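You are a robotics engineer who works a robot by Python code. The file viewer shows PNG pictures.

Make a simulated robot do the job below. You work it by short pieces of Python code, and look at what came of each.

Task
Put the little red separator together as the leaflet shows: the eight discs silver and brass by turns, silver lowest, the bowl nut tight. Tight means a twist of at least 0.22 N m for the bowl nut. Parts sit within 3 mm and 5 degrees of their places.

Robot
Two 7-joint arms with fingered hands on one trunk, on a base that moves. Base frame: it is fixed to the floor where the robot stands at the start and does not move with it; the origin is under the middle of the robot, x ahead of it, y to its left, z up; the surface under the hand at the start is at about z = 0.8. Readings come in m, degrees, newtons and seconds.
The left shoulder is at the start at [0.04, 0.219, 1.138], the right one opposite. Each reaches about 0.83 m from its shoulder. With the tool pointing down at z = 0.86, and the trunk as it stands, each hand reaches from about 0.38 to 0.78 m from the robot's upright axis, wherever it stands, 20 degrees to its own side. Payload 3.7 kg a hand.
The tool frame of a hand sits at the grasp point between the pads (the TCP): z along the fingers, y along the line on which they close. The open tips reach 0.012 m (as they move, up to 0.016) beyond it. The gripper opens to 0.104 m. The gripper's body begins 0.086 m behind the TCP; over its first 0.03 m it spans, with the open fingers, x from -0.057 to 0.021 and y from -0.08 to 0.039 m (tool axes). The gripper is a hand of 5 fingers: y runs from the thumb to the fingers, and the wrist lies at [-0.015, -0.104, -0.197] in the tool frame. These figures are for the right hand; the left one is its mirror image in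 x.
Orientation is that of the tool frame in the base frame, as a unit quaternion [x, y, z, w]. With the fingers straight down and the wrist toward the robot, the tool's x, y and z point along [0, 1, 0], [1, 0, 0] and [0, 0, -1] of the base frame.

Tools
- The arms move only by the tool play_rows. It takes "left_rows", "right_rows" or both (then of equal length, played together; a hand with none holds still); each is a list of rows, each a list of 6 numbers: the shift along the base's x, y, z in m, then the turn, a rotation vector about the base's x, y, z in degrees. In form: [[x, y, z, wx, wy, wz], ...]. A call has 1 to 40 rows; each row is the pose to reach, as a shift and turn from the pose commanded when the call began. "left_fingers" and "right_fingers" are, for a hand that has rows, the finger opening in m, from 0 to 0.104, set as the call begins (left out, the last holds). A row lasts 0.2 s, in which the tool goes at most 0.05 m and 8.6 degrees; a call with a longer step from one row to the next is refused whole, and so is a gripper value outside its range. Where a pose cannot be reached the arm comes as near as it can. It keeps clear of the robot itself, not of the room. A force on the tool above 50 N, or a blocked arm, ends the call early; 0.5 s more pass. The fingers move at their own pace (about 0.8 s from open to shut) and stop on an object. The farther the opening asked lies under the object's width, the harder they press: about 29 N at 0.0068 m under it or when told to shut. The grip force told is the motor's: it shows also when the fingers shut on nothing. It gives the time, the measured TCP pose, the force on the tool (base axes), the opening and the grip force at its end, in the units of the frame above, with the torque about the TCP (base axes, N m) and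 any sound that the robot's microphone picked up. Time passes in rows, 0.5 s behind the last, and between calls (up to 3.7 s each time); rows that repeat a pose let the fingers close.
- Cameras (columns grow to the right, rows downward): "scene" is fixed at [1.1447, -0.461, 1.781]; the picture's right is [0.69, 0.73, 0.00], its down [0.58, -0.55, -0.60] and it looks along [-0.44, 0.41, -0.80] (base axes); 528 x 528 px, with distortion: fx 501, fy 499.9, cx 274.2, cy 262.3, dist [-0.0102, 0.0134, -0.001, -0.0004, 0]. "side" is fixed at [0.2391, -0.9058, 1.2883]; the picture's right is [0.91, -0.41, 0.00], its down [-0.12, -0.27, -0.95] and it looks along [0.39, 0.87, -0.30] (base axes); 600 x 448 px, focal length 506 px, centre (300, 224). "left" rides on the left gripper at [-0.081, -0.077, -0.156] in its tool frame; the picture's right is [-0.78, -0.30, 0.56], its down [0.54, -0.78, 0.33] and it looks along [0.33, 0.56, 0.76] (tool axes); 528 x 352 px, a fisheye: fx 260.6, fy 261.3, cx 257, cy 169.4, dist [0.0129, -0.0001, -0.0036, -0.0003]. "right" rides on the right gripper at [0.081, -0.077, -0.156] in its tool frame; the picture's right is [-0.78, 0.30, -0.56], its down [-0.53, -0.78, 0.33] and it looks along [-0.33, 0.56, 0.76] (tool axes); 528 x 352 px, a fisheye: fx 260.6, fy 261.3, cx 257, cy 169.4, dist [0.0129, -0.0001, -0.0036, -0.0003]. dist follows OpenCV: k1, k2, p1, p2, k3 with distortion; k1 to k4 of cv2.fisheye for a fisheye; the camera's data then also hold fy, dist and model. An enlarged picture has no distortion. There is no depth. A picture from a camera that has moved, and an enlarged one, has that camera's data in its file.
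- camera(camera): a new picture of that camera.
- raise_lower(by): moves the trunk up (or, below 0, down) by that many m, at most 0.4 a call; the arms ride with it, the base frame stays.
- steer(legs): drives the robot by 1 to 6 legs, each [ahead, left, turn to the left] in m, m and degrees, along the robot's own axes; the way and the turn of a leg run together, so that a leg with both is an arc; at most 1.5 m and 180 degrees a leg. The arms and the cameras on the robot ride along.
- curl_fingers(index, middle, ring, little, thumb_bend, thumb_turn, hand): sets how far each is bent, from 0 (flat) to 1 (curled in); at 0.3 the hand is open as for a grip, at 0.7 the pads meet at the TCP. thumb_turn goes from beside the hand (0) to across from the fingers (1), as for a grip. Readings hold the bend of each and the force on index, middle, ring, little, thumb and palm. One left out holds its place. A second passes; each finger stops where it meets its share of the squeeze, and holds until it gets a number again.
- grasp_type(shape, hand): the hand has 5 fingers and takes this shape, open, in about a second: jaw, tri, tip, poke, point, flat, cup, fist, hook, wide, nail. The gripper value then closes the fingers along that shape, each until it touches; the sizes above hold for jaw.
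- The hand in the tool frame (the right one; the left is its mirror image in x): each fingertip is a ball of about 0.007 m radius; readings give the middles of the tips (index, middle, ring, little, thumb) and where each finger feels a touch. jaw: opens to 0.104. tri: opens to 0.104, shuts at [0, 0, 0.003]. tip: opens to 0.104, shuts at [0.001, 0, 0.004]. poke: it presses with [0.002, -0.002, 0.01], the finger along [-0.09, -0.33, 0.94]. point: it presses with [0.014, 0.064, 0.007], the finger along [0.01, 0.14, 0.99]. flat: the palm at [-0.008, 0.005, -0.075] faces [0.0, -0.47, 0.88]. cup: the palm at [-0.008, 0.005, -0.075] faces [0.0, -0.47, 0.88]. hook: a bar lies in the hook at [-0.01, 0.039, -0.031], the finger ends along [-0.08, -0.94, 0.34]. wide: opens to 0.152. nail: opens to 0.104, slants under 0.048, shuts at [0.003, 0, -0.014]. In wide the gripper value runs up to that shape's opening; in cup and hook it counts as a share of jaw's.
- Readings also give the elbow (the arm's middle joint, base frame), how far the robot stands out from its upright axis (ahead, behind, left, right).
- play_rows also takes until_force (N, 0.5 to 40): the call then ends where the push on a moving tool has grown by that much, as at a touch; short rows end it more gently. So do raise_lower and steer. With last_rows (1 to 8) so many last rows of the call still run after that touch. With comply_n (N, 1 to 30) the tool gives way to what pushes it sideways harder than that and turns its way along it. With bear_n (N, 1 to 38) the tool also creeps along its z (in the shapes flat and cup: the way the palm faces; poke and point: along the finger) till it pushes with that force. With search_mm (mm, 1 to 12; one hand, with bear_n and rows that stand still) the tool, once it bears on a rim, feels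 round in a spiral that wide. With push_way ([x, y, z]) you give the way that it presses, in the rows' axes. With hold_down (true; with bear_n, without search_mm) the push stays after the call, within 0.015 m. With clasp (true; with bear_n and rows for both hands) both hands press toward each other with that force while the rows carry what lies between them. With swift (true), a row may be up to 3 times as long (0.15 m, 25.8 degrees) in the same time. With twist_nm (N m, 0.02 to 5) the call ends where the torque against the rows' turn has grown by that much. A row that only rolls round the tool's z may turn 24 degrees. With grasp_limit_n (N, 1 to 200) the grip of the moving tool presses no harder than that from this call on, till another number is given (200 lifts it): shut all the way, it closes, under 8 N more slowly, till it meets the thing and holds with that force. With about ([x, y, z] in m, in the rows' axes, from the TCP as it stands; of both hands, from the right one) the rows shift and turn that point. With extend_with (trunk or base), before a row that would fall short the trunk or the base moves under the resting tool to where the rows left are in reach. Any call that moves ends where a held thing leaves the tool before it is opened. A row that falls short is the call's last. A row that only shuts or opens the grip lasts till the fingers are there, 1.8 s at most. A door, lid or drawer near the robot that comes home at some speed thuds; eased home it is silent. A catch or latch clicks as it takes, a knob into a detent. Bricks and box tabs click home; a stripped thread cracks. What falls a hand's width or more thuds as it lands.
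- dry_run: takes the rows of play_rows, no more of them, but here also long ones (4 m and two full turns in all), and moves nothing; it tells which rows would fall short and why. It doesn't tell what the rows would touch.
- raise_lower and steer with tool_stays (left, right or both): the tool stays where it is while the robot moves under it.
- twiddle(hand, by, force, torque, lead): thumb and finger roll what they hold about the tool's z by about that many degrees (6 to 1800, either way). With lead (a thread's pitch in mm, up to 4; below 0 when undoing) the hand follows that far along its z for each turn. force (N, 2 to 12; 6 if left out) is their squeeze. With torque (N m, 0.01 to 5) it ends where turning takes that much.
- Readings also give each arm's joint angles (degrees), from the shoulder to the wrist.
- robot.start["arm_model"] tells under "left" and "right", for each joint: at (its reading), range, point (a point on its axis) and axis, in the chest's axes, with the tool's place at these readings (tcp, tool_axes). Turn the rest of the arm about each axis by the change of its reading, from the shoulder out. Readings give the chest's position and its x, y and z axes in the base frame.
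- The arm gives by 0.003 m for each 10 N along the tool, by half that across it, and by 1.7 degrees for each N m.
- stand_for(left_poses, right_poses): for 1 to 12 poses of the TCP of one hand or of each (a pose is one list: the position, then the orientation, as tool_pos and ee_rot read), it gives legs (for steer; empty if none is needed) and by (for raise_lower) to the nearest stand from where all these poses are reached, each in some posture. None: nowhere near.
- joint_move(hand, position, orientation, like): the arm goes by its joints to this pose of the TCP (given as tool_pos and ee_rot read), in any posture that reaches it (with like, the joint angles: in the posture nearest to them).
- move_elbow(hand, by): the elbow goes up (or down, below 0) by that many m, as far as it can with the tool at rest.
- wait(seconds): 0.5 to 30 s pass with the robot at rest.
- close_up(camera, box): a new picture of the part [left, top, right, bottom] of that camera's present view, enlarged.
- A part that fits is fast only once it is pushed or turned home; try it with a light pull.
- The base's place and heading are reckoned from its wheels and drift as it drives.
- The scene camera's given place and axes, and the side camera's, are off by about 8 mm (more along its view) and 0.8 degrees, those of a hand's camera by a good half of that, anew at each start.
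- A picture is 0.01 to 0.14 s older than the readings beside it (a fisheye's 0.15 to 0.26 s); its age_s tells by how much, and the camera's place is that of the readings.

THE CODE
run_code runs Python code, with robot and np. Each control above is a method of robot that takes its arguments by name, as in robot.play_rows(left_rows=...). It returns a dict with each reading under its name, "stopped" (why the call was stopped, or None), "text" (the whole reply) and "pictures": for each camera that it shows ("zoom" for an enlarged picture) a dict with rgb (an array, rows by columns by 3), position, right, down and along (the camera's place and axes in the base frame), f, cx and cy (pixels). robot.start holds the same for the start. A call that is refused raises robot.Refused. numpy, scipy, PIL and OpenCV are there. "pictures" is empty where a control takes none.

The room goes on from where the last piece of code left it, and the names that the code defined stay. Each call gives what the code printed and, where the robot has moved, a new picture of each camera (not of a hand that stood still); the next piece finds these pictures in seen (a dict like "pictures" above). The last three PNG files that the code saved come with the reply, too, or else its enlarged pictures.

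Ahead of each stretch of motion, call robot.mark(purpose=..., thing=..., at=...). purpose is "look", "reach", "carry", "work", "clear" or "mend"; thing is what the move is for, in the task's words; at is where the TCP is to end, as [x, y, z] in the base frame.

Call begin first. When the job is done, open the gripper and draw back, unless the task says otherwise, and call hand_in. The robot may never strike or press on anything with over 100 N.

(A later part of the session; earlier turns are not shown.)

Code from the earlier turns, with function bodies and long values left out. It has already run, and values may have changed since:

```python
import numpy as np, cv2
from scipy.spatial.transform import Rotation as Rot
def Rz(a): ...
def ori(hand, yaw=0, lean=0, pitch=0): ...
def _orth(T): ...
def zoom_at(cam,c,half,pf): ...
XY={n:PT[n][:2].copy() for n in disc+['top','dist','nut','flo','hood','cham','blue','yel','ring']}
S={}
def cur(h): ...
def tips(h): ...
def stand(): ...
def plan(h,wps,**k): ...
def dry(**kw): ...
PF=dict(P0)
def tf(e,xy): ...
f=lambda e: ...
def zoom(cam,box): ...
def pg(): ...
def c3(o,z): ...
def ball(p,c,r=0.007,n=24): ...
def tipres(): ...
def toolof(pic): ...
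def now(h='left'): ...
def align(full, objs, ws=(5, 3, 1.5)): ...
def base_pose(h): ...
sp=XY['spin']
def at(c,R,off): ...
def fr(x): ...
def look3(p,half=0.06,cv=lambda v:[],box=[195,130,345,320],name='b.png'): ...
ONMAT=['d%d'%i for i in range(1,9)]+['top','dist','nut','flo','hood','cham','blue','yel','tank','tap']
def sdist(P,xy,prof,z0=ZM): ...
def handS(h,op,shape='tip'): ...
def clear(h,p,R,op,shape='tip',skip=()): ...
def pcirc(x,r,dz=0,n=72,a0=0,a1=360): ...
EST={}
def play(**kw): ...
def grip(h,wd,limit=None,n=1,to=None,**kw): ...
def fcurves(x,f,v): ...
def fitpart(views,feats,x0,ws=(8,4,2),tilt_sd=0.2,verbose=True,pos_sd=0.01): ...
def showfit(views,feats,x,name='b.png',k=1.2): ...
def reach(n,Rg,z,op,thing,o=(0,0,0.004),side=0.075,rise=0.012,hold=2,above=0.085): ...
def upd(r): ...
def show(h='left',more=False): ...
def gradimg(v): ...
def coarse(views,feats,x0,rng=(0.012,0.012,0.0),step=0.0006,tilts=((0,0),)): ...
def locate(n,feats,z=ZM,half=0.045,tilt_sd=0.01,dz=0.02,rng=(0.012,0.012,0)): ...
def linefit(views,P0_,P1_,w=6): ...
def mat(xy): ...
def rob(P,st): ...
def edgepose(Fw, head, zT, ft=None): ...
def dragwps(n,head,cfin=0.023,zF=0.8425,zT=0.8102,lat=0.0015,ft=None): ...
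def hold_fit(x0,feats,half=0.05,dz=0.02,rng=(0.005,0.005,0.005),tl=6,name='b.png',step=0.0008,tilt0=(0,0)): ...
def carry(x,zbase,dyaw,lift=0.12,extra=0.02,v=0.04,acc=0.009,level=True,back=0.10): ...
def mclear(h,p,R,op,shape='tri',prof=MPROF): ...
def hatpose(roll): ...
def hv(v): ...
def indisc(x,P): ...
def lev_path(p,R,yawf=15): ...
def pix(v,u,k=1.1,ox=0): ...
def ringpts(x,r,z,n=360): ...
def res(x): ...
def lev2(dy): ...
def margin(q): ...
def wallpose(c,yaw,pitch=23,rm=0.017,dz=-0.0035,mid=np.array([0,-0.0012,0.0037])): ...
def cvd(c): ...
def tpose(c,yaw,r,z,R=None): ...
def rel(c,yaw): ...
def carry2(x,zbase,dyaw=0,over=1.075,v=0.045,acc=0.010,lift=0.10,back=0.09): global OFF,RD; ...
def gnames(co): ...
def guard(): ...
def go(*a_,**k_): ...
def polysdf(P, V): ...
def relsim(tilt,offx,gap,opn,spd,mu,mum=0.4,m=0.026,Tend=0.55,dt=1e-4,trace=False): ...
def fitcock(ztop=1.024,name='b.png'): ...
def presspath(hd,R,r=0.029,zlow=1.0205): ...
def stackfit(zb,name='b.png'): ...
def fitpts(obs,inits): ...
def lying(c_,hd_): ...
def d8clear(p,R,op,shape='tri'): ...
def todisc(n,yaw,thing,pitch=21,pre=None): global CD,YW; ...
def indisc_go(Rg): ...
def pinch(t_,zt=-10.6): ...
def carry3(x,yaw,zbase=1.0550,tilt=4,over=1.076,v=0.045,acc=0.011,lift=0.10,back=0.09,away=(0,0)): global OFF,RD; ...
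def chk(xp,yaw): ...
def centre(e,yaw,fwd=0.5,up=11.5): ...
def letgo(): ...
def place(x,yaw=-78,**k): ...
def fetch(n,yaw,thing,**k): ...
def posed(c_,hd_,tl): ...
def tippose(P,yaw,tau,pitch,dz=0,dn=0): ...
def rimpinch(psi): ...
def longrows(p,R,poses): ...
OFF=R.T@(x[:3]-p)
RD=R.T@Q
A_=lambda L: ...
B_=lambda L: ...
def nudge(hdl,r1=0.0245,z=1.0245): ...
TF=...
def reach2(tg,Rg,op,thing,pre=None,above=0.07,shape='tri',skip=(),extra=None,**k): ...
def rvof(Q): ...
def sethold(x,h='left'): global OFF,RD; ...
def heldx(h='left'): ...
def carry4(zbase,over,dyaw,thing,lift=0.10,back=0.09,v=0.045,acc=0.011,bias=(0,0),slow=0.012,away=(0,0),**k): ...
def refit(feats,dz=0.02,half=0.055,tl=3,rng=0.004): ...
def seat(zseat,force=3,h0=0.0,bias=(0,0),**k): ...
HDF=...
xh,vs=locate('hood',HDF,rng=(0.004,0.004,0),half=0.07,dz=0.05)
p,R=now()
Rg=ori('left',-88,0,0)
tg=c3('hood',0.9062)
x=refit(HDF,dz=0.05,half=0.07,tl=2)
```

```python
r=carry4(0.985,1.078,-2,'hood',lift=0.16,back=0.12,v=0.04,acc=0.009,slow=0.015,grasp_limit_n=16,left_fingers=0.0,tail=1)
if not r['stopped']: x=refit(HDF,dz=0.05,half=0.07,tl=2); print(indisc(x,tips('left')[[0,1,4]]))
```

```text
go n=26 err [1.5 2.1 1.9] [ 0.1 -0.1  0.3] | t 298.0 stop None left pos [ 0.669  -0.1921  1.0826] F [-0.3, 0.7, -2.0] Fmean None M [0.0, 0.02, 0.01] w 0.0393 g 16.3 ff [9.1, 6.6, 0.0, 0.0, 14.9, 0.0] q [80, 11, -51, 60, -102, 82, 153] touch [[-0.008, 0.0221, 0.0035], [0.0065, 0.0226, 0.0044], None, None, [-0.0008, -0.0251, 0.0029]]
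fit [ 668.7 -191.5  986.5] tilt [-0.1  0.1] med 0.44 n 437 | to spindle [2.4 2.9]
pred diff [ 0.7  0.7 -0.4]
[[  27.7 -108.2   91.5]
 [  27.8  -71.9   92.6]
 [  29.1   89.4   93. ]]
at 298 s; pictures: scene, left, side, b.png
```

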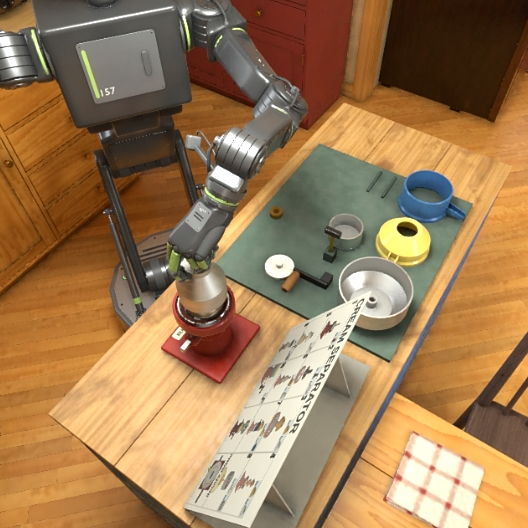

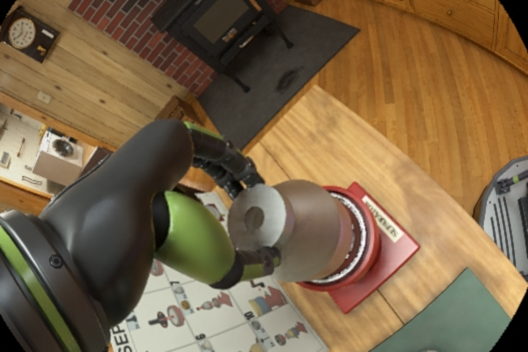

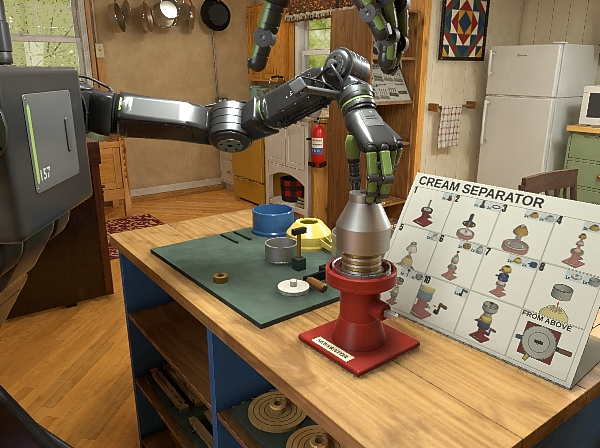

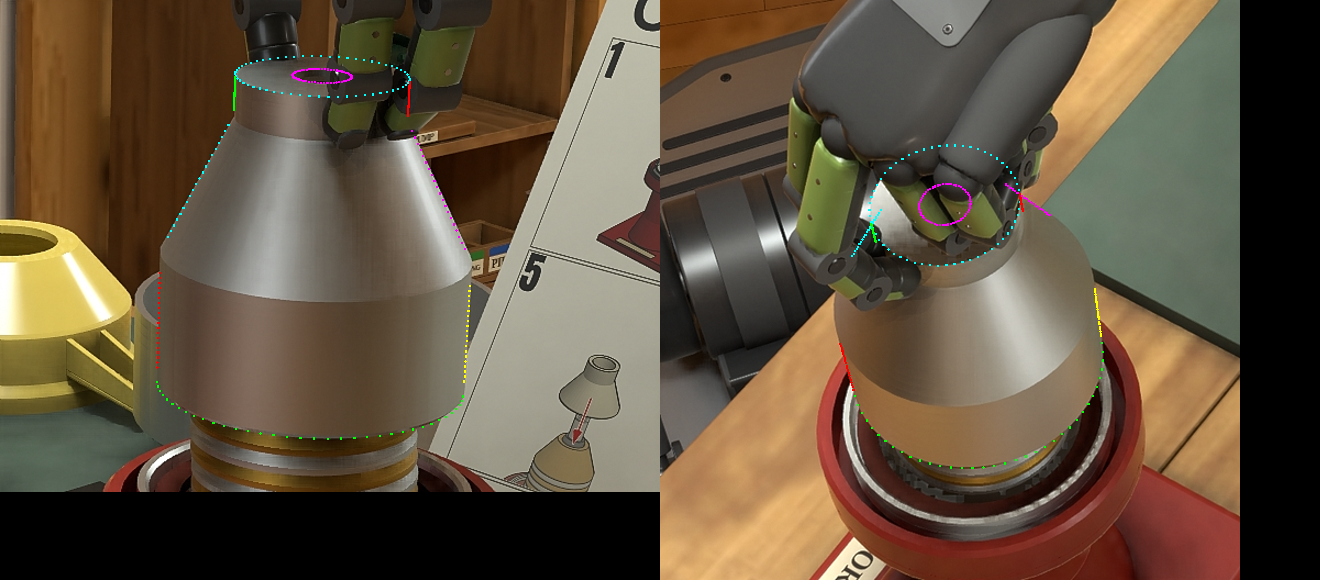

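```python
def down(zb,force=3,bias=(0,0),v=0.005,fine=False,**k):
    p,R=now(); Q=Rot.from_rotvec([*rvof(R@RD),0]).as_matrix(); Rt=Q.T@R; xb=heldx()
    r=go('left',[(at(np.r_[sp+bias,xb[2]-min(0.002,(xb[2]-zb)/3)],Rt,OFF),Rt,0.002),(at(np.r_[sp+bias,zb],Rt,OFF),Rt)],v=v,acc=0.004,vend=0.003,until_force=force,fine=fine,**k); print('base',heldx().round(4)); return r
down(0.974); x=refit(HDF,dz=0.05,half=0.07,tl=1,rng=0.003)
r=down(0.946,force=4,fine=True); x=refit(HDF,dz=0.05,half=0.07,tl=1,rng=0.003)
```

```text
go n=4 err [-0.4 -0.1  1. ] [0.  0.1 0. ] | t 299.3 stop None left pos [ 0.6659 -0.1952  1.0711] F [0.0, 1.1, -2.5] Fmean None M [-0.01, 0.03, -0.02] w 0.0393 g 16.0 ff [9.1, 6.6, 0.0, 0.0, 14.9, 0.0] q [78, 11, -52, 61, -103, 81, 153] touch [[-0.0085, 0.0222, 0.0033], [0.0048, 0.0229, 0.004], None, None, [-0.0007, -0.0247, 0.0027]]
base [ 6.657e-01 -1.946e-01  9.750e-01  1.000e-04  2.000e-03]
fit [ 666.3 -193.8  974.4] tilt [ 0.1 -0. ] med 0.5 n 444 | to spindle [0.  0.6]
pred diff [ 0.6  0.7 -0.7]
>> stopped in row 7 (left hand): the force on the tool changed by as much as was asked; the commanded pose now lies on the row's line, as far along as the tool got
go n=7 err [-0.5  0.4  3.9] [ 0.1  0.  -0. ] | t 301.4 stop stopped in row 7 (left hand): the force on the tool changed by as much as was asked; the commanded pose now lies on the row's line, as far along as the tool got left pos [ 0.6655 -0.1952  1.0467] F [0.4, 0.1, -1.6] Fmean None M [0.0, -0.01, -0.02] w 0.0386 g 15.3 ff [9.1, 6.6, 0.0, 0.1, 14.9, 0.0] q [75, 11, -50, 62, -105, 80, 152] touch [[-0.0085, 0.0226, 0.004], [0.0055, 0.0234, 0.0038], None, None, [-0.0003, -0.0242, 0.0036]]
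base [ 6.658e-01 -1.938e-01  9.499e-01  2.000e-03  2.000e-04]
fit [ 666.5 -194.   951.1] tilt [-0.6  0.1] med 0.57 n 424 | to spindle [0.2 0.5]
pred diff [ 0.7 -0.2  1.2]
at 301 s; pictures: scene, left, side, b.png
```

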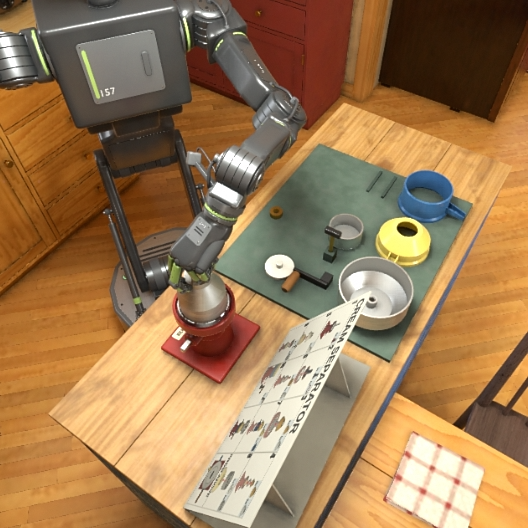

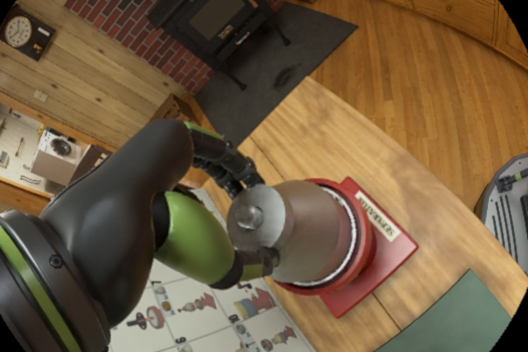

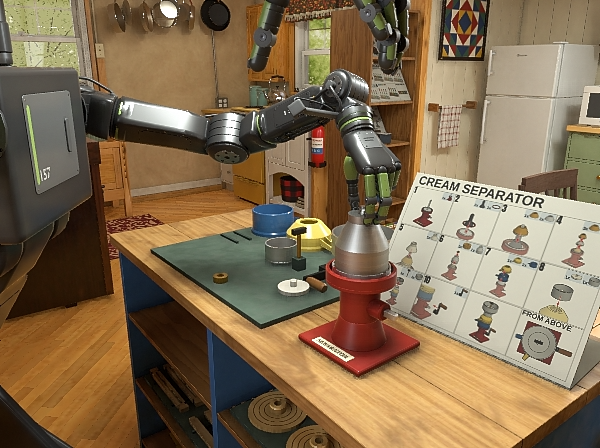

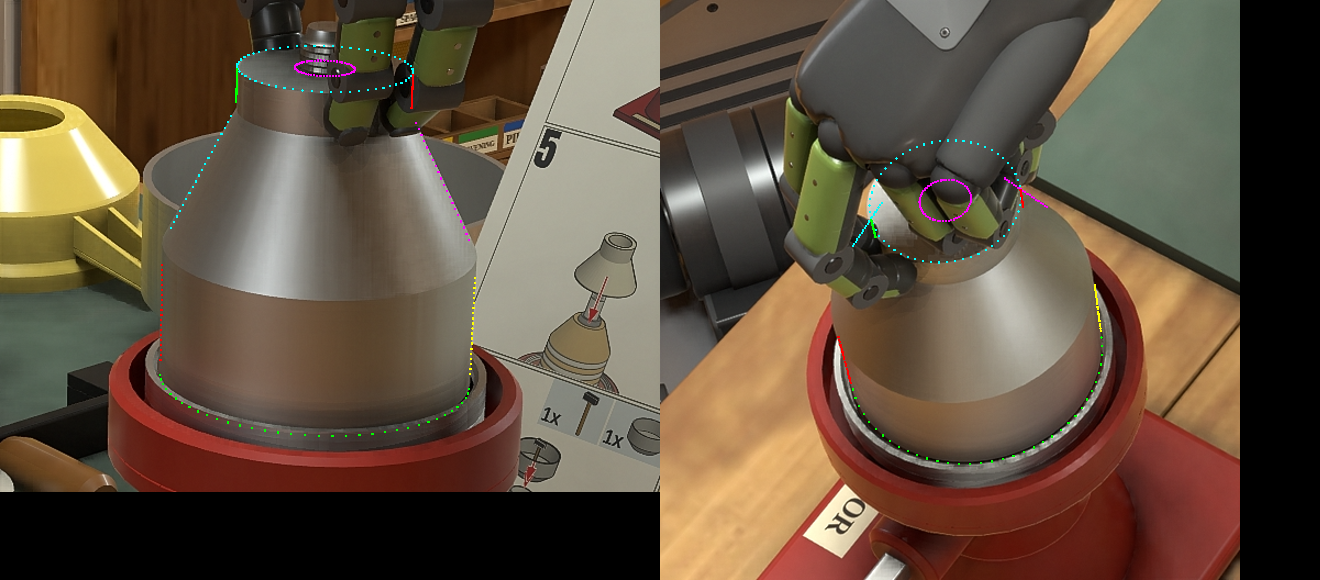

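```python
ONMAT.remove('hood')
NF=[(0.0166,0.015),(0.0081,0.015),(0.0166,0.0007,'front')]
xn,vs=locate('nut',NF,rng=(0.005,0.005,0),half=0.03,dz=0.008); showfit(vs,NF,xn,'a.png',1.0); print(XY['nut']); XY['nut']=xn[:2].copy()
p,R=now(); Rg=ori('left',-88,0,0); hov=c3('nut',0.875)
reach2(hov,Rg,0.068,'brass bowl nut',pre=[(p+[0,0,0.055],R,0.02)],skip=('nut',),above=0.04,hold=1)
upd(robot.grasp_type(shape='tip',hand='left')); now(); show('left',True)
x=fitpart([zoom_at(k,np.array([*sp,1.0]),0.07,PF[k]) for k in('side','scene')],HDF[:2]+HDF[3:],np.array([*sp,0.9511,0,0]),ws=(3,2))
```

```text
fit [500.3 157.  811.7] tilt [0.4 0.2] med 0.67 n 307 | to spindle [-166.   351.4]
[0.50040098 0.15690899]
min clearance ('mat', 52)
go n=17 err [ 2.4 -1.8 -0.5] [-0.  -0.1 -0.1] | t 306.7 stop None left pos [0.5028 0.1551 0.8745] F [-0.9, -0.4, 0.1] Fmean None M [-0.02, -0.01, 0.02] w 0.0695 g 0.1 ff [0.0, 0.0, 0.0, 0.1, 0.0, 0.0] q [10, 83, -36, 124, -86, 42, 139] 
t 307.6 stop None left pos [0.5028 0.155  0.8747] F [-0.3, -0.7, -0.2] Fmean None M [0.0, 0.0, 0.0] w 0.0978 g 0.0 ff [0.1, 0.1, 0.0, 0.1, 0.0, 0.0] q [10, 83, -36, 124, -86, 42, 139] 
  tips [[-0.0005, 0.0577, 0.0016], [0.0094, -0.0036, -0.0428], [0.0252, -0.0065, -0.0552], [0.0359, -0.0083, -0.0626], [-0.0001, -0.0591, 0.0021]] bend [0.3, 0.9, 0.95, 0.96, 0.34, 0.98] R [[0.999, 0.033, 0.003], [0.033, -0.999, -0.0], [0.003, 0.0, -1.0]] elbow [0.359, 0.4929, 1.1646] chest [0.1083, 0.021, 1.2085]
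fit [ 666.1 -194.1  951.4] tilt [-0.  -0.1] med 0.22 n 460 | to spindle [-0.2  0.4]
at 308 s; pictures: scene, left, side, a.png
```

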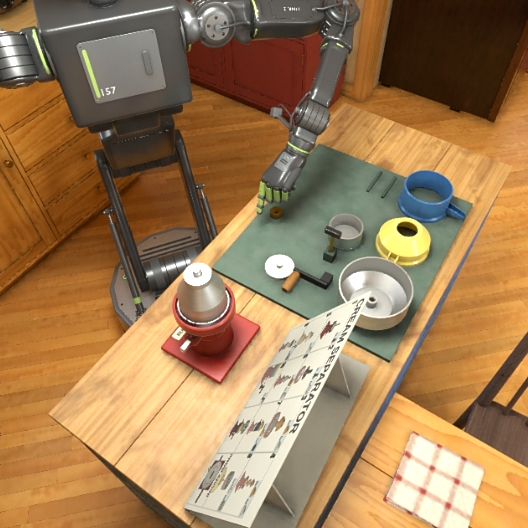

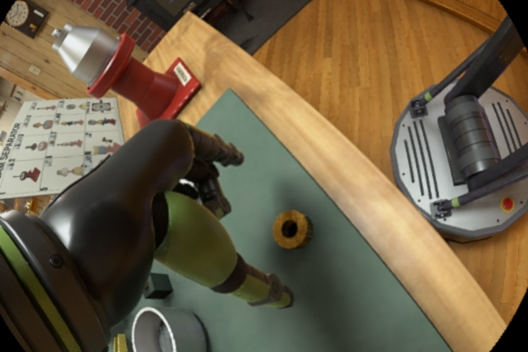

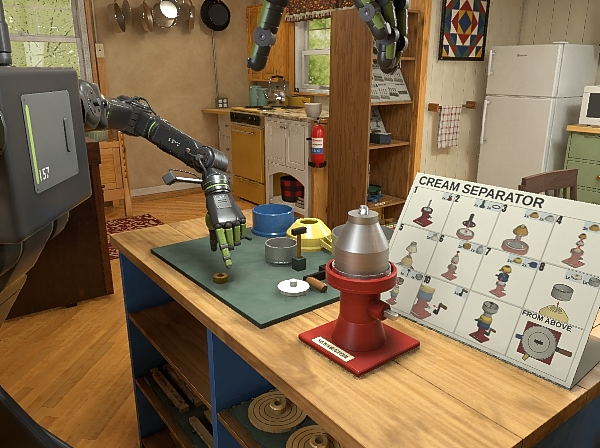

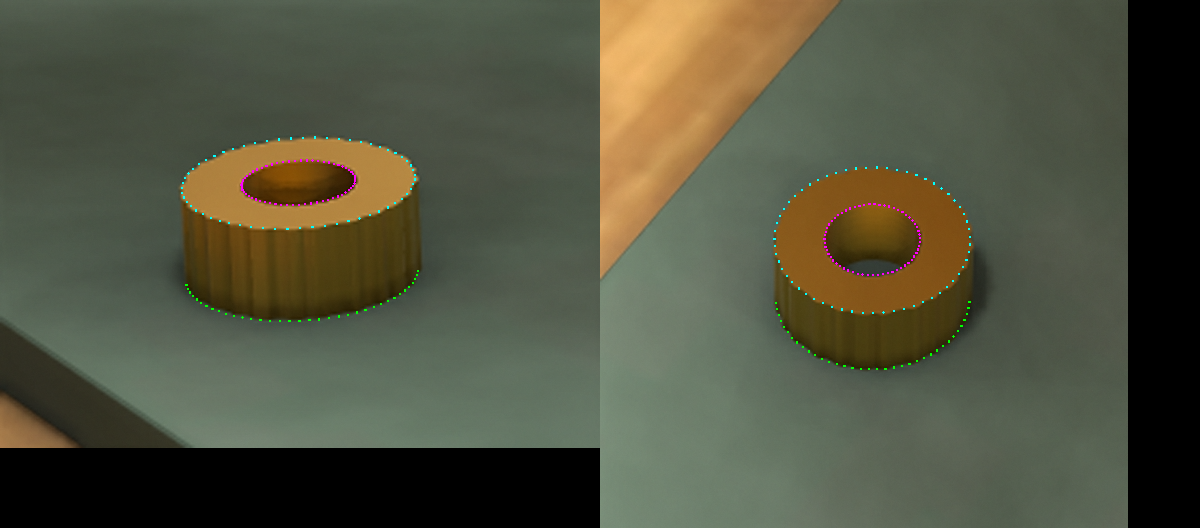

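```python
tg=c3('nut',0.8252); robot.mark(purpose='reach',thing='brass bowl nut',at=tg.tolist())
go('left',[(tg+[0,0,0.012],Rg,0.006),(tg,Rg)],fingers=0.050,v=0.016,acc=0.008,vend=0.002,grasp_limit_n=200)
show('left',True); print(((tips('left')[[0,4]]-xn[:3])@Rz(-88)*1e3).round(1))
a,b,c=look3(c3('nut',0.822),0.04,cv=lambda v:[ringpts(xn,.0166,.015,60)]+[ball(v,t) for t in tips('left')[[0,4]]],box=[210,170,320,290])
```

```text
go n=6 err [ 0.5 -0.9 -0.1] [-0.  -0.3  0. ] | t 309.4 stop None left pos [0.5008 0.1561 0.8251] F [0.1, -0.1, 1.4] Fmean None M [-0.07, 0.02, 0.01] w 0.0503 g 0.0 ff [1.4, 0.0, 0.0, 0.0, 0.1, 0.0] q [7, 78, -39, 119, -91, 39, 136] touch [[-0.0027, 0.0351, 0.0122], None, None, None, None]
t 309.4 stop None left pos [0.5008 0.1561 0.8251] F [0.1, -0.1, 1.4] Fmean None M [-0.07, 0.02, 0.01] w 0.0503 g 0.0 ff [1.4, 0.0, 0.0, 0.0, 0.1, 0.0] q [7, 78, -39, 119, -91, 39, 136] touch [[-0.0027, 0.0351, 0.0122], None, None, None, None]
  tips [[-0.0002, 0.032, 0.0044], [0.0094, -0.0035, -0.0471], [0.0252, -0.0065, -0.0552], [0.0359, -0.0083, -0.0626], [-0.0008, -0.0333, 0.0026]] bend [0.5, 0.93, 0.95, 0.96, 0.51, 1.0] R [[0.999, 0.035, 0.006], [0.035, -0.999, -0.0], [0.006, 0.001, -1.0]] elbow [0.3614, 0.4879, 1.1311] chest [0.1082, 0.0209, 1.2085]
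[[ 32.9   0.3   9. ]
 [-32.4  -0.3  10.8]]
at 309 s; pictures: scene, left, side, b.png
```

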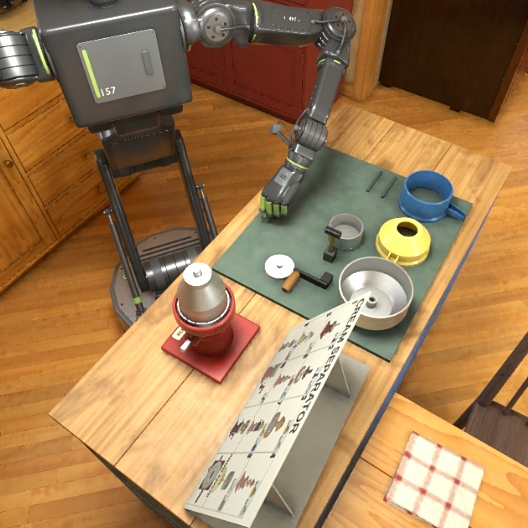

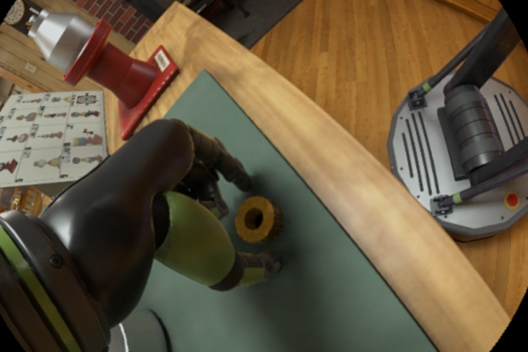

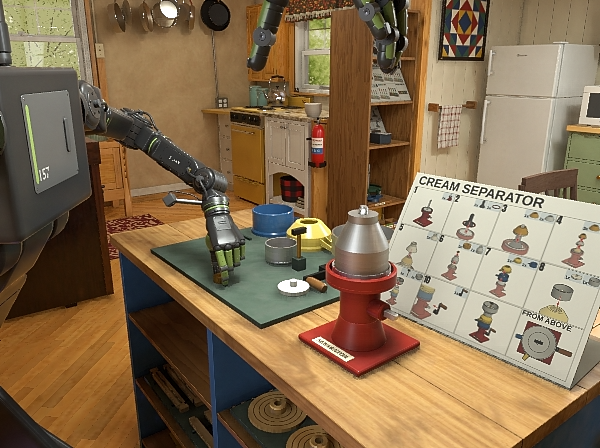

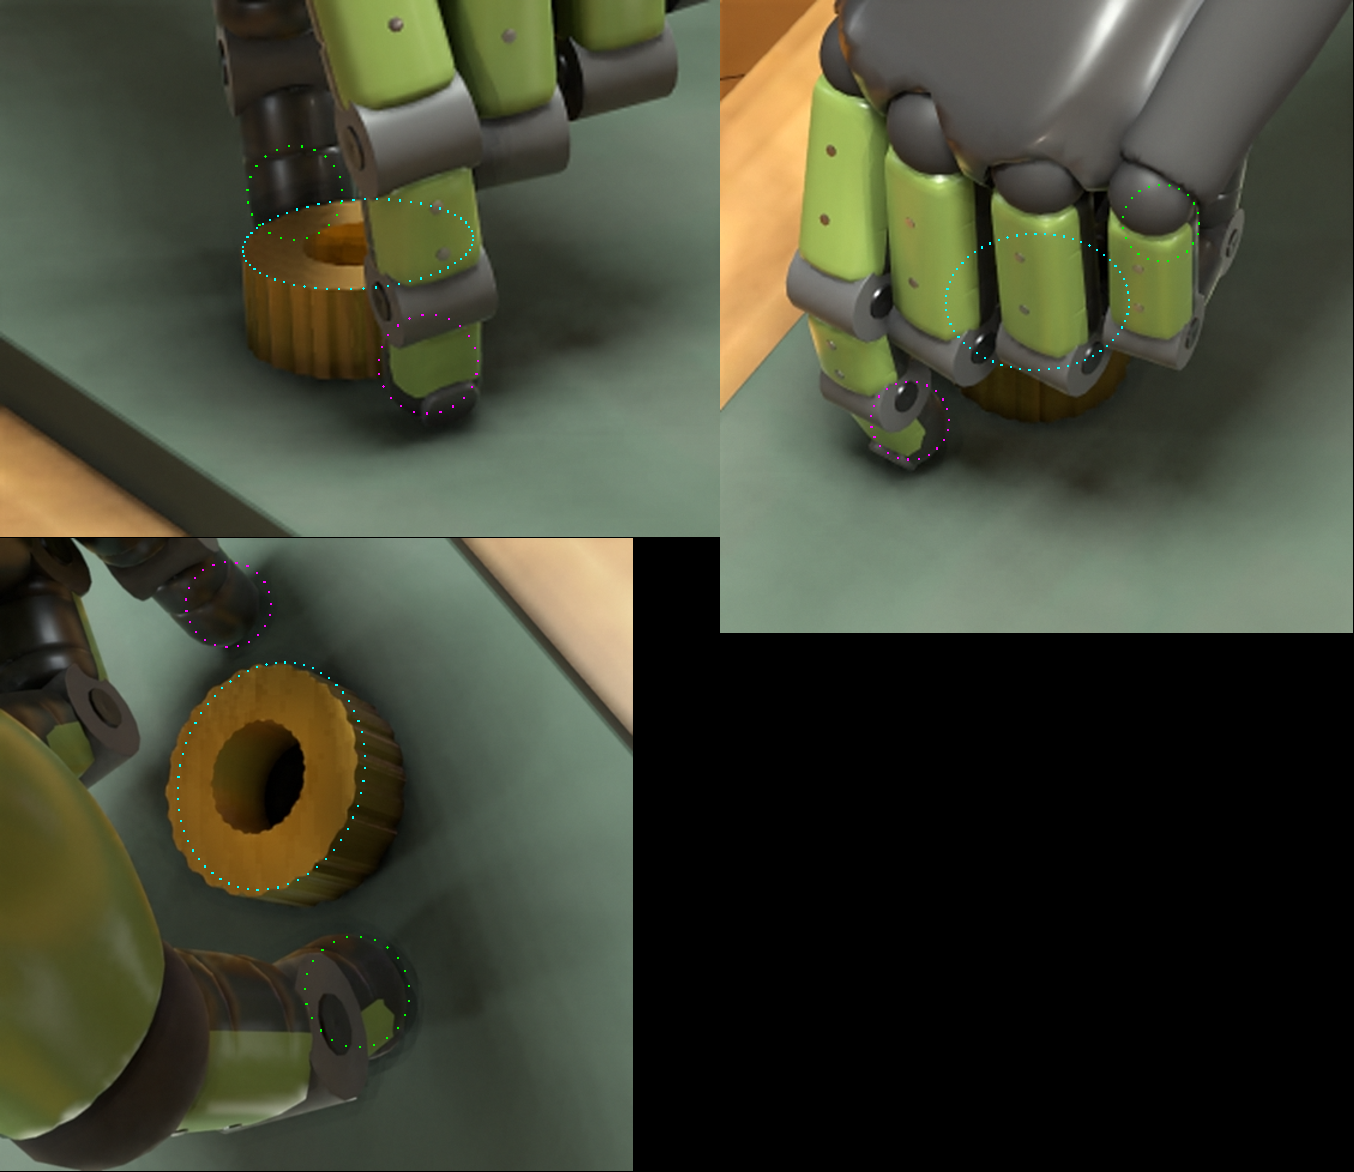

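```python
grip('left',0.0,limit=9); x=hold_fit(xn,NF,tl=2,name=None,rng=(0.002,0.002,0.001),dz=0.008,half=0.03); print(((tips('left')[[0,4]]-x[:3])@Rz(-88)*1e3).round(1)); sethold(np.r_[x[:3],0,0])
if min(np.array(S['left_finger forces'])[[0,4]])>3:
    r=carry4(1.069,1.085,0,'brass bowl nut',tail=1,slow=0.008)
    if not r['stopped']:
        x=refit(NF,dz=0.004,half=0.03,tl=4,rng=0.003); print(((tips('left')[[0,4]]-x[:3])@Rz(-88)*1e3).round(1))
```

```text
t 310.1 stop None left pos [0.5004 0.1559 0.8255] F [-0.4, -0.3, 3.4] Fmean [0.14, -0.52, 2.22] M [-0.09, -0.02, -0.02] w 0.0363 g 0.0 ff [2.2, 0.1, 0.0, 0.0, 0.0, 0.0] q [7, 78, -39, 119, -91, 39, 136] touch [[-0.0029, 0.0287, 0.0128], None, None, None, None]
  tips [0.0, 0.026, 0.0037] [0.0094, -0.0035, -0.0471] [0.0002, -0.0271, 0.0033]
fit [500.5 157.2 811.6] tilt [-0.1 -0.5] med 0.67 n 158 | to spindle [-165.8  351.7]
[[ 27.4  -0.2  10.2]
 [-25.7   0.   10.5]]
at 310 s; pictures: scene, left, side, 1044_zoom.png, 1045_zoom.png
```

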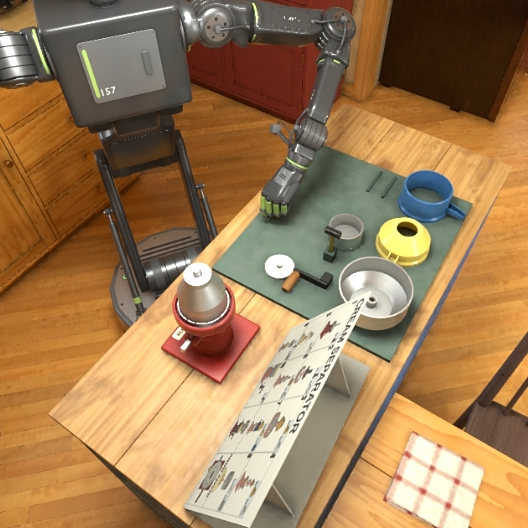

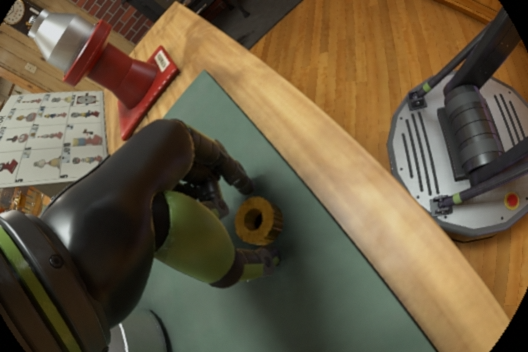

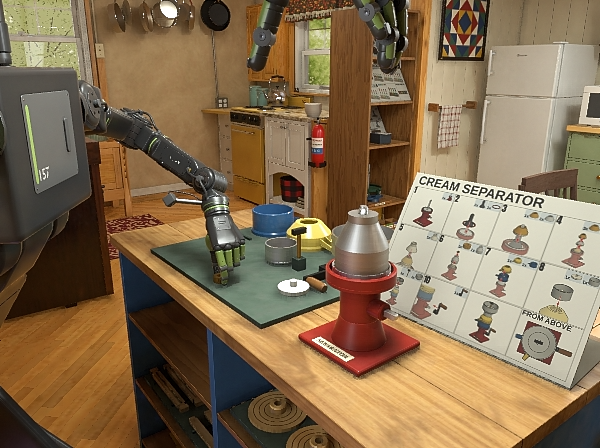

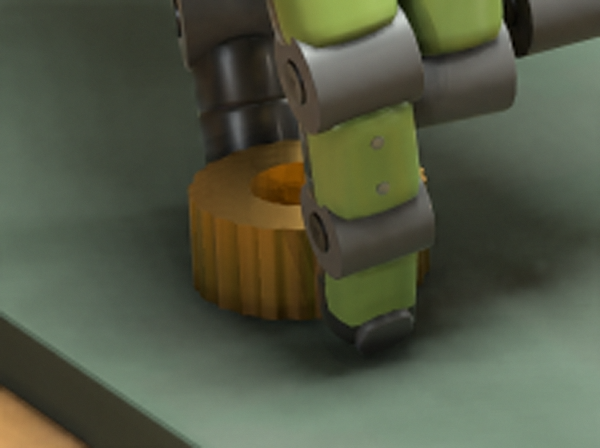

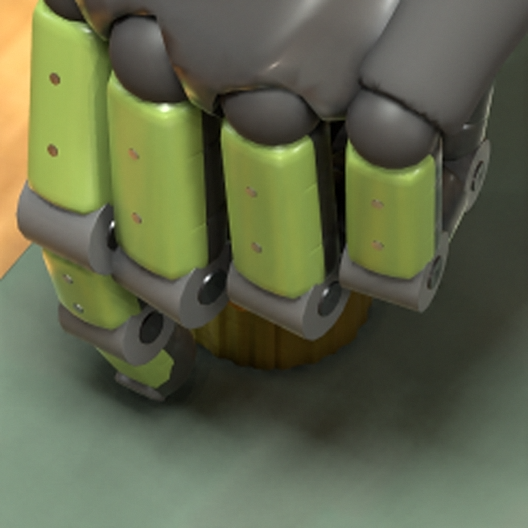

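```python
r=play(left_rows=[[0,0,0.0006,0,0,0]]*3,left_fingers=0.0,grasp_limit_n=9); now(); show('left',True)
x=hold_fit(xn,NF,tl=2,name=None,rng=(0.002,0.002,0.001),dz=0.008,half=0.03); print(((tips('left')[[0,4]]-x[:3])@Rz(-88)*1e3).round(1)); sethold(np.r_[x[:3],0,0])
if min(np.array(S['left_finger forces'])[[0,4]])>3:
    r=carry4(1.069,1.085,0,'brass bowl nut',tail=1,slow=0.008)
    if not r['stopped']:
        x=refit(NF,dz=0.004,half=0.03,tl=4,rng=0.003); print(((tips('left')[[0,4]]-x[:3])@Rz(-88)*1e3).round(1))
```

```text
t 311.2 stop None left pos [0.5013 0.1571 0.8242] F [-0.1, 0.2, -0.2] Fmean [-0.34, 0.13, -0.21] M [-0.04, 0.01, 0.01] w 0.0252 g 9.2 ff [10.2, 0.1, 0.0, 0.0, 9.0, 0.0] q [8, 78, -39, 119, -91, 39, 136] touch [[-0.0003, 0.0157, 0.0048], None, None, None, [-0.0012, -0.0169, 0.003]]
  tips [[0.0003, 0.0204, 0.0045], [0.0093, -0.0025, -0.0516], [0.0242, -0.0072, -0.0602], [0.0358, -0.0075, -0.0654], [0.0003, -0.0221, 0.0027]] bend [0.59, 0.96, 0.98, 0.99, 0.59, 1.0] R [[0.999, 0.033, 0.002], [0.033, -0.999, -0.001], [0.002, 0.001, -1.0]] elbow [0.3641, 0.4902, 1.1321] chest [0.1083, 0.021, 1.2085]
fit [501.  156.5 812.3] tilt [0.2 0.2] med 0.7 n 142 | to spindle [-165.3  350.9]
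[[ 19.8   0.6   7.4]
 [-22.7   0.7   9.2]]
go n=18 err [ 1.7  0.  -0.1] [ 0. -0.  0.] | t 315.9 stop None left pos [ 0.6683 -0.1938  1.0808] F [-0.6, 0.3, -2.0] Fmean None M [-0.02, 0.01, 0.01] w 0.0257 g 9.0 ff [9.1, 0.0, 0.1, 0.0, 9.2, 0.0] q [79, 11, -50, 62, -105, 82, 155] touch [[0.0005, 0.0154, 0.0046], None, None, None, [-0.0008, -0.0176, 0.0034]]
fit [ 668.5 -192.1 1068. ] tilt [-1.1 -0.9] med 0.83 n 166 | to spindle [2.2 2.3]
pred diff [ 0.5  2.3 -0.9]
[[ 20.4  -0.1   8.9]
 [-21.5  -0.1  10.2]]
at 316 s; pictures: scene, left, side, b.png
```

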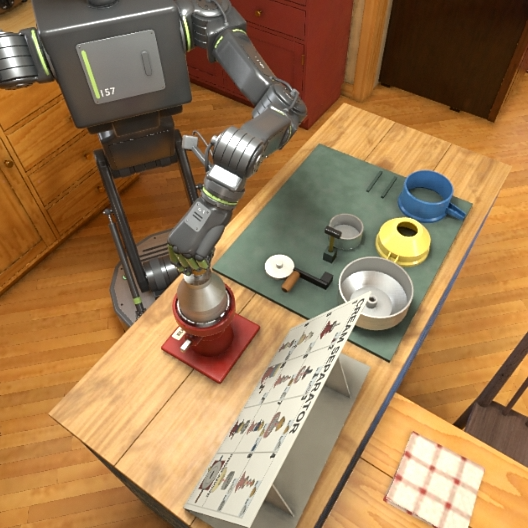

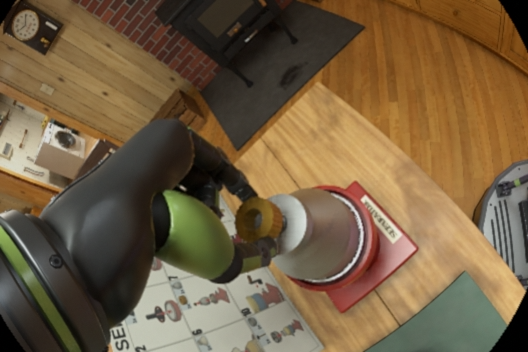

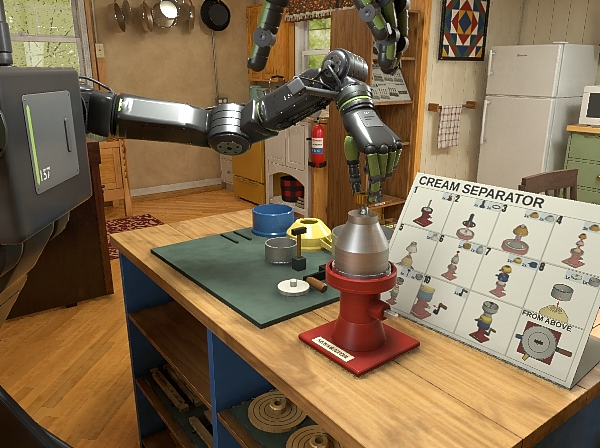

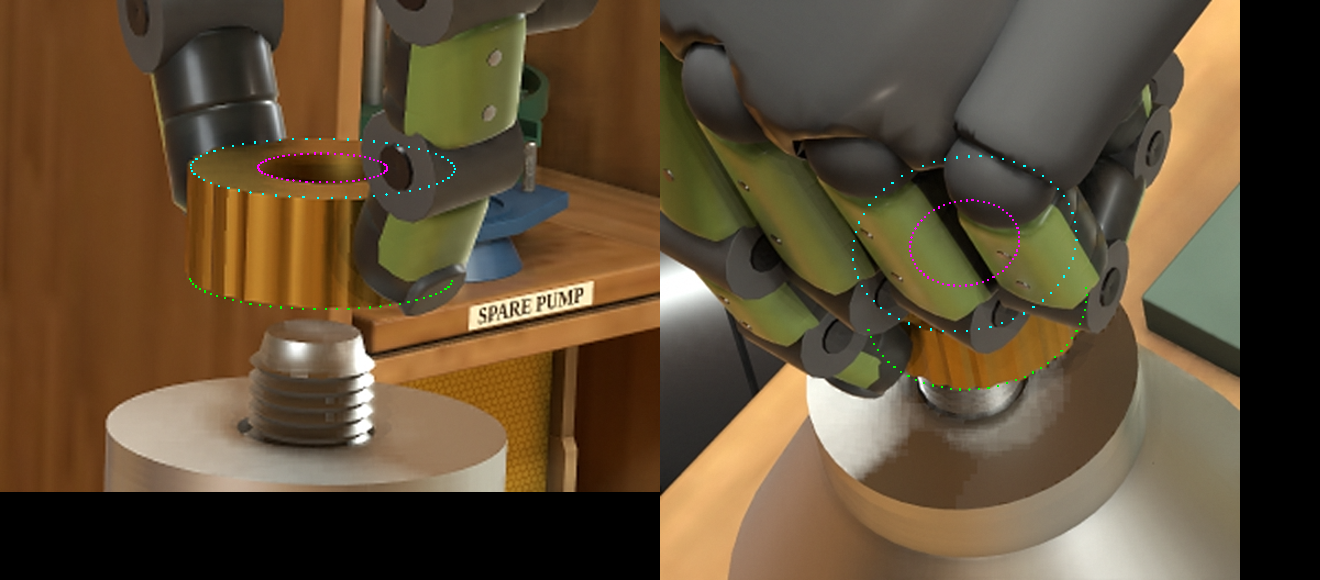

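```python
x[1]-=0.0006; x[3:5]*=0.4; sethold(x)
r=down(1.052,force=3,bias=np.array([-0.0002,0.0004]),v=0.004,fine=True)
x=refit(NF,dz=0.002,half=0.03,tl=3,rng=0.002); print(((tips('left')[[0,4]]-x[:3])@Rz(-88)*1e3).round(1))
```

```text
>> stopped in row 5 (left hand): the force on the tool changed by as much as was asked; the commanded pose now lies on the row's line, as far along as the tool got
go n=5 err [-0.9 -0.9  4.7] [-0.1 -0.  -0. ] | t 317.6 stop stopped in row 5 (left hand): the force on the tool changed by as much as was asked; the commanded pose now lies on the row's line, as far along as the tool got left pos [ 0.665  -0.1961  1.0695] F [1.2, -0.8, -0.7] Fmean None M [0.02, 0.03, -0.02] w 0.0258 g 8.9 ff [9.7, 0.0, 0.1, 0.1, 8.8, 0.1] q [78, 10, -50, 62, -105, 82, 155] touch [[0.0014, 0.0159, 0.0038], None, None, None, [-0.0004, -0.0171, 0.0034]]
base [ 6.6520e-01 -1.9490e-01  1.0567e+00 -1.4000e-03 -5.0000e-04]
fit [ 666.5 -194.6 1056.3] tilt [-0.1 -0.5] med 0.52 n 176 | to spindle [ 0.2 -0.2]
pred diff [ 1.3  0.3 -0.4]
[[ 21.1  -1.1   9.9]
 [-20.5  -1.1   9.7]]
at 318 s; pictures: scene, left, side, b.png
```

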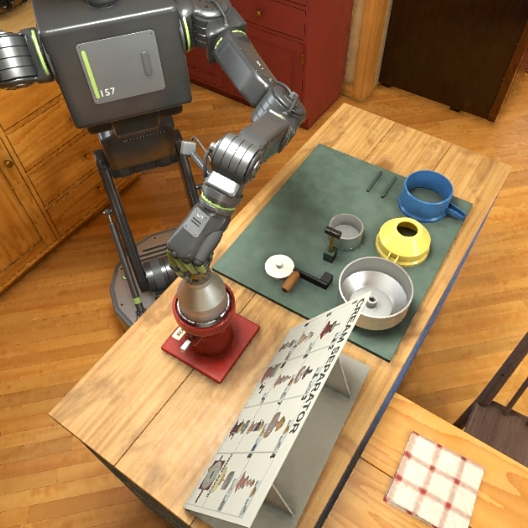

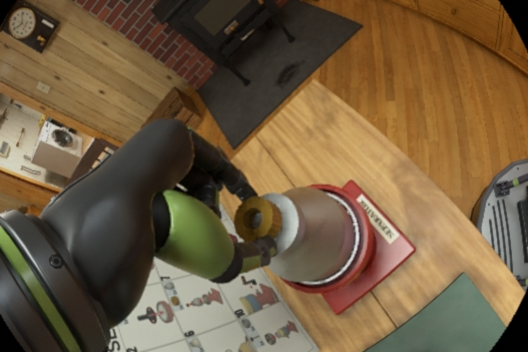

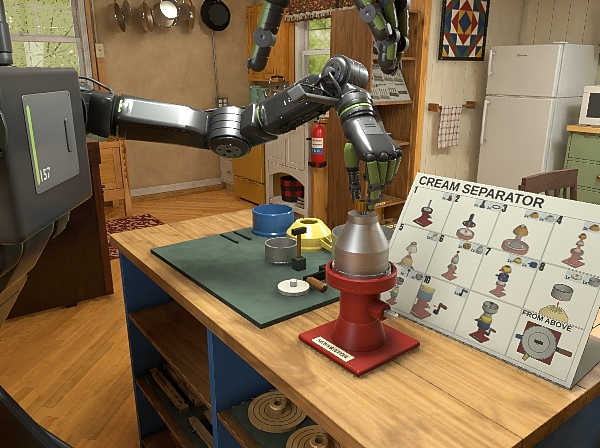

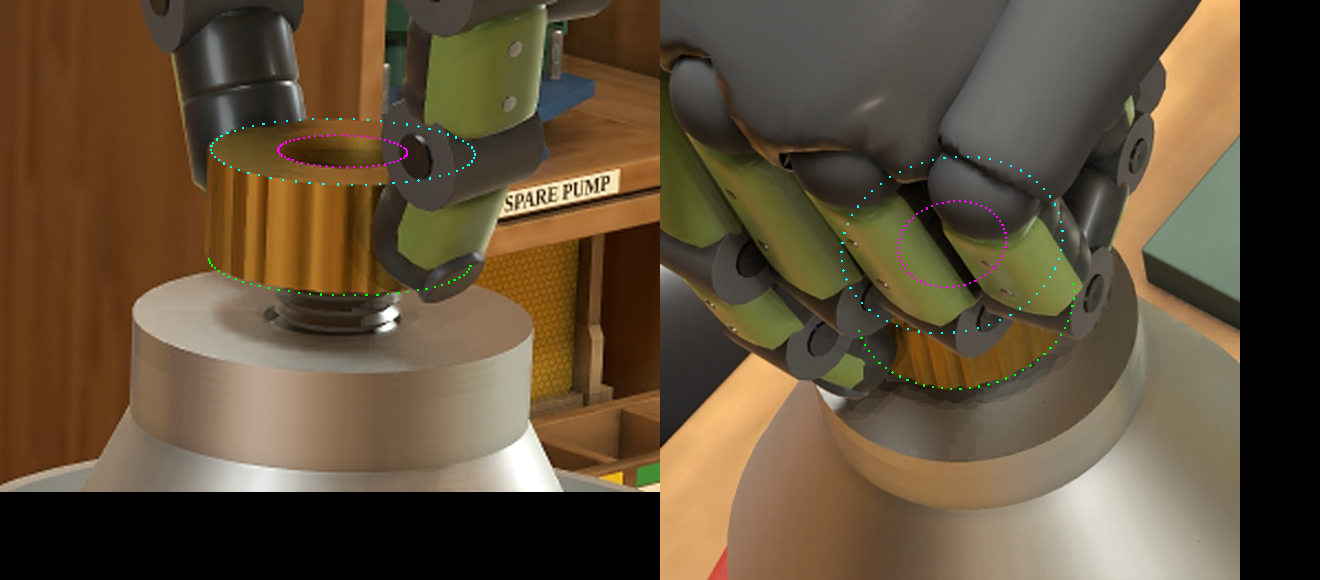

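```python
robot.mark(purpose='work',thing='screw on the bowl nut',at=(cur('left')[0]-[0,0,0.007]).tolist())
r=upd(robot.twiddle(hand='left',by=360,force=6,torque=0.08,lead=2.0)); EST.pop('left',None)
print([l for l in r['text'].split('\n') if not l.startswith(('left_','right_','trunk travel','robot x','stands out','chest '))]); now(); show('left',True)
def nutfit(z0):
    x=hold_fit(np.r_[sp,z0,0,0],NF,tl=2,name='b.png',rng=(0.001,0.001,0.004),dz=0.003,half=0.03,step=0.0005); print(((tips('left')[[0,4]]-x[:3])@Rz(-88)*1e3).round(1)); return x
x=nutfit(1.0545)
```

```text
['t: 342.0', 'fingers rolled: 359.0', 'strokes: 12']
t 342.0 stop None left pos [ 0.6642 -0.1955  1.0685] F [-0.6, 0.1, -1.0] Fmean None M [-0.01, 0.01, -0.04] w 0.035 g 0.0 ff [0.1, 0.0, 0.0, 0.0, 0.1, 0.1] q [78, 11, -50, 62, -105, 82, 155] 
  tips [[0.0002, 0.0252, 0.0037], [0.0086, -0.0037, -0.0519], [0.0251, -0.0058, -0.0591], [0.0366, -0.0062, -0.0642], [0.0003, -0.0268, 0.0029]] bend [0.56, 0.96, 0.98, 0.99, 0.56, 1.0] R [[0.999, 0.033, -0.003], [0.033, -0.999, 0.008], [-0.003, -0.008, -1.0]] elbow [0.5286, 0.1398, 1.153] chest [0.1087, 0.0185, 1.2097]
fit [ 665.7 -195.6 1054. ] tilt [ 0.1 -0.1] med 0.55 n 177 | to spindle [-0.6 -1.1]
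[[ 25.1  -1.3  10.7]
 [-26.9  -1.1  11.9]]
at 342 s; pictures: scene, left, side, b.png
```

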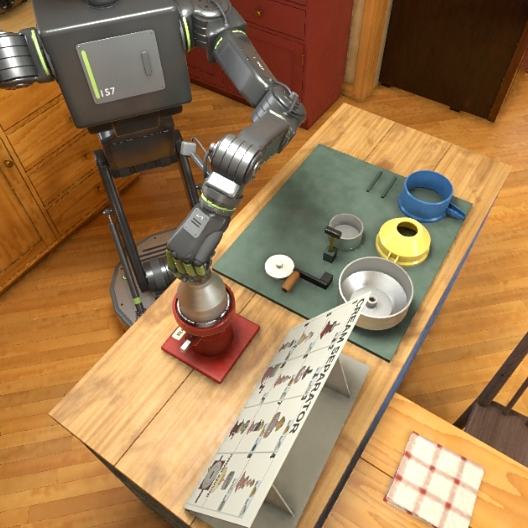

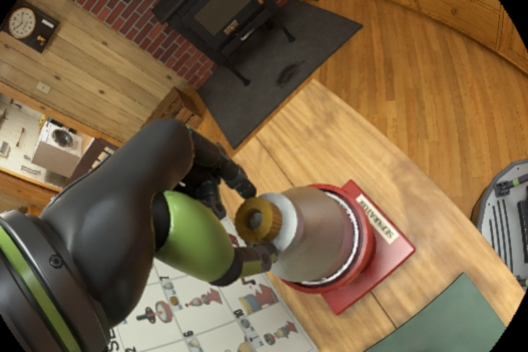

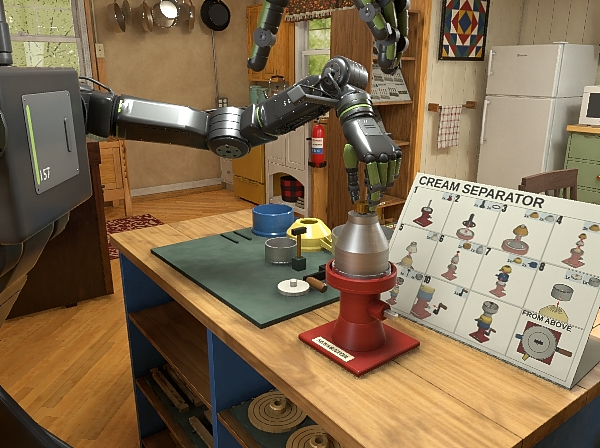

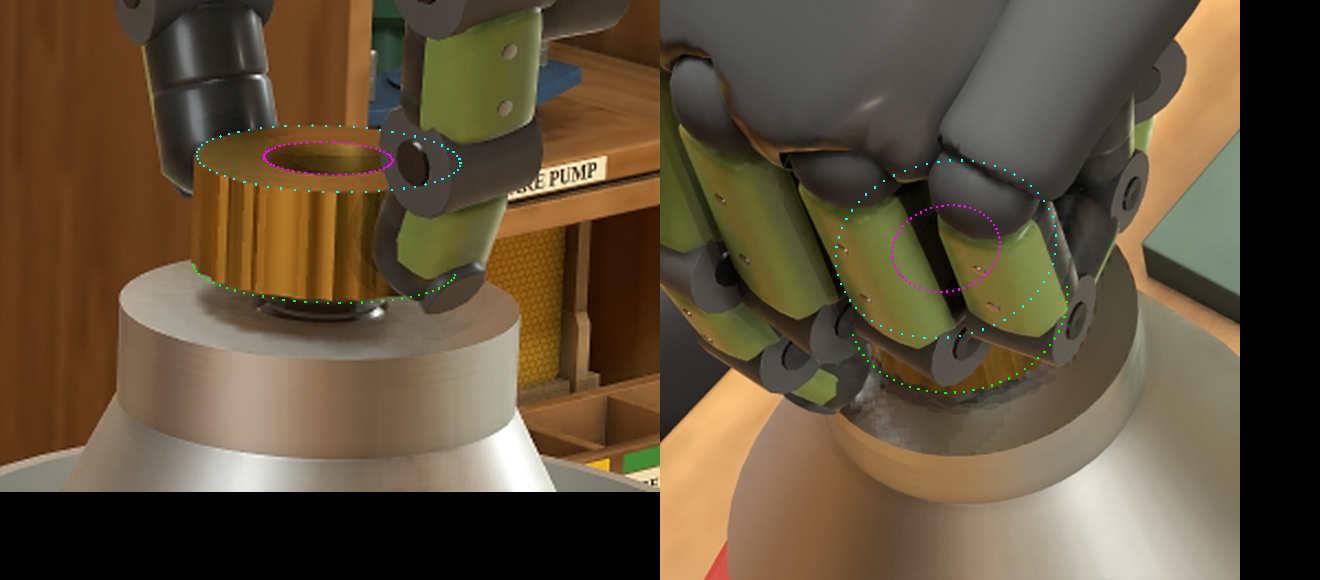

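```python
r=upd(robot.twiddle(hand='left',by=1100,force=7,torque=0.08,lead=2.4)); EST.pop('left',None)
print([l for l in r['text'].split('\n') if not l.startswith(('left_','right_','trunk travel','robot x','stands out','chest '))]); now(); show('left',True)
x=nutfit(1.050)
```

```text
['t: 385.8', 'fingers rolled: 777.0', 'strokes: 21', 'stopped: the twist at the wrist rose to the torque asked for']
t 385.8 stop the twist at the wrist rose to the torque asked for left pos [ 0.6636 -0.1958  1.0629] F [-0.2, -0.3, 0.2] Fmean [-0.09, 0.49, 0.01] M [0.0, 0.04, 0.0] w 0.0271 g 0.0 ff [0.0, 0.1, 0.0, 0.1, 0.0, 0.0] q [77, 11, -51, 62, -105, 81, 155] 
  tips [[-0.0098, 0.0222, 0.0041], [0.0074, -0.0036, -0.0516], [0.0236, -0.0075, -0.0578], [0.0368, -0.008, -0.0656], [0.0113, -0.0233, 0.0027]] bend [0.58, 0.96, 0.97, 0.99, 0.64, 1.0] R [[0.999, 0.034, -0.006], [0.034, -0.999, 0.006], [-0.006, -0.006, -1.0]] elbow [0.5269, 0.14, 1.1499] chest [0.1085, 0.0187, 1.2097]
fit [ 666.3 -194.5 1048.3] tilt [-0.2 -0.4] med 0.74 n 180 | to spindle [-0.  -0.1]
[[ 23.3 -12.6  10.4]
 [-22.1   8.6  11.9]]
at 386 s; pictures: scene, left, side, b.png
```

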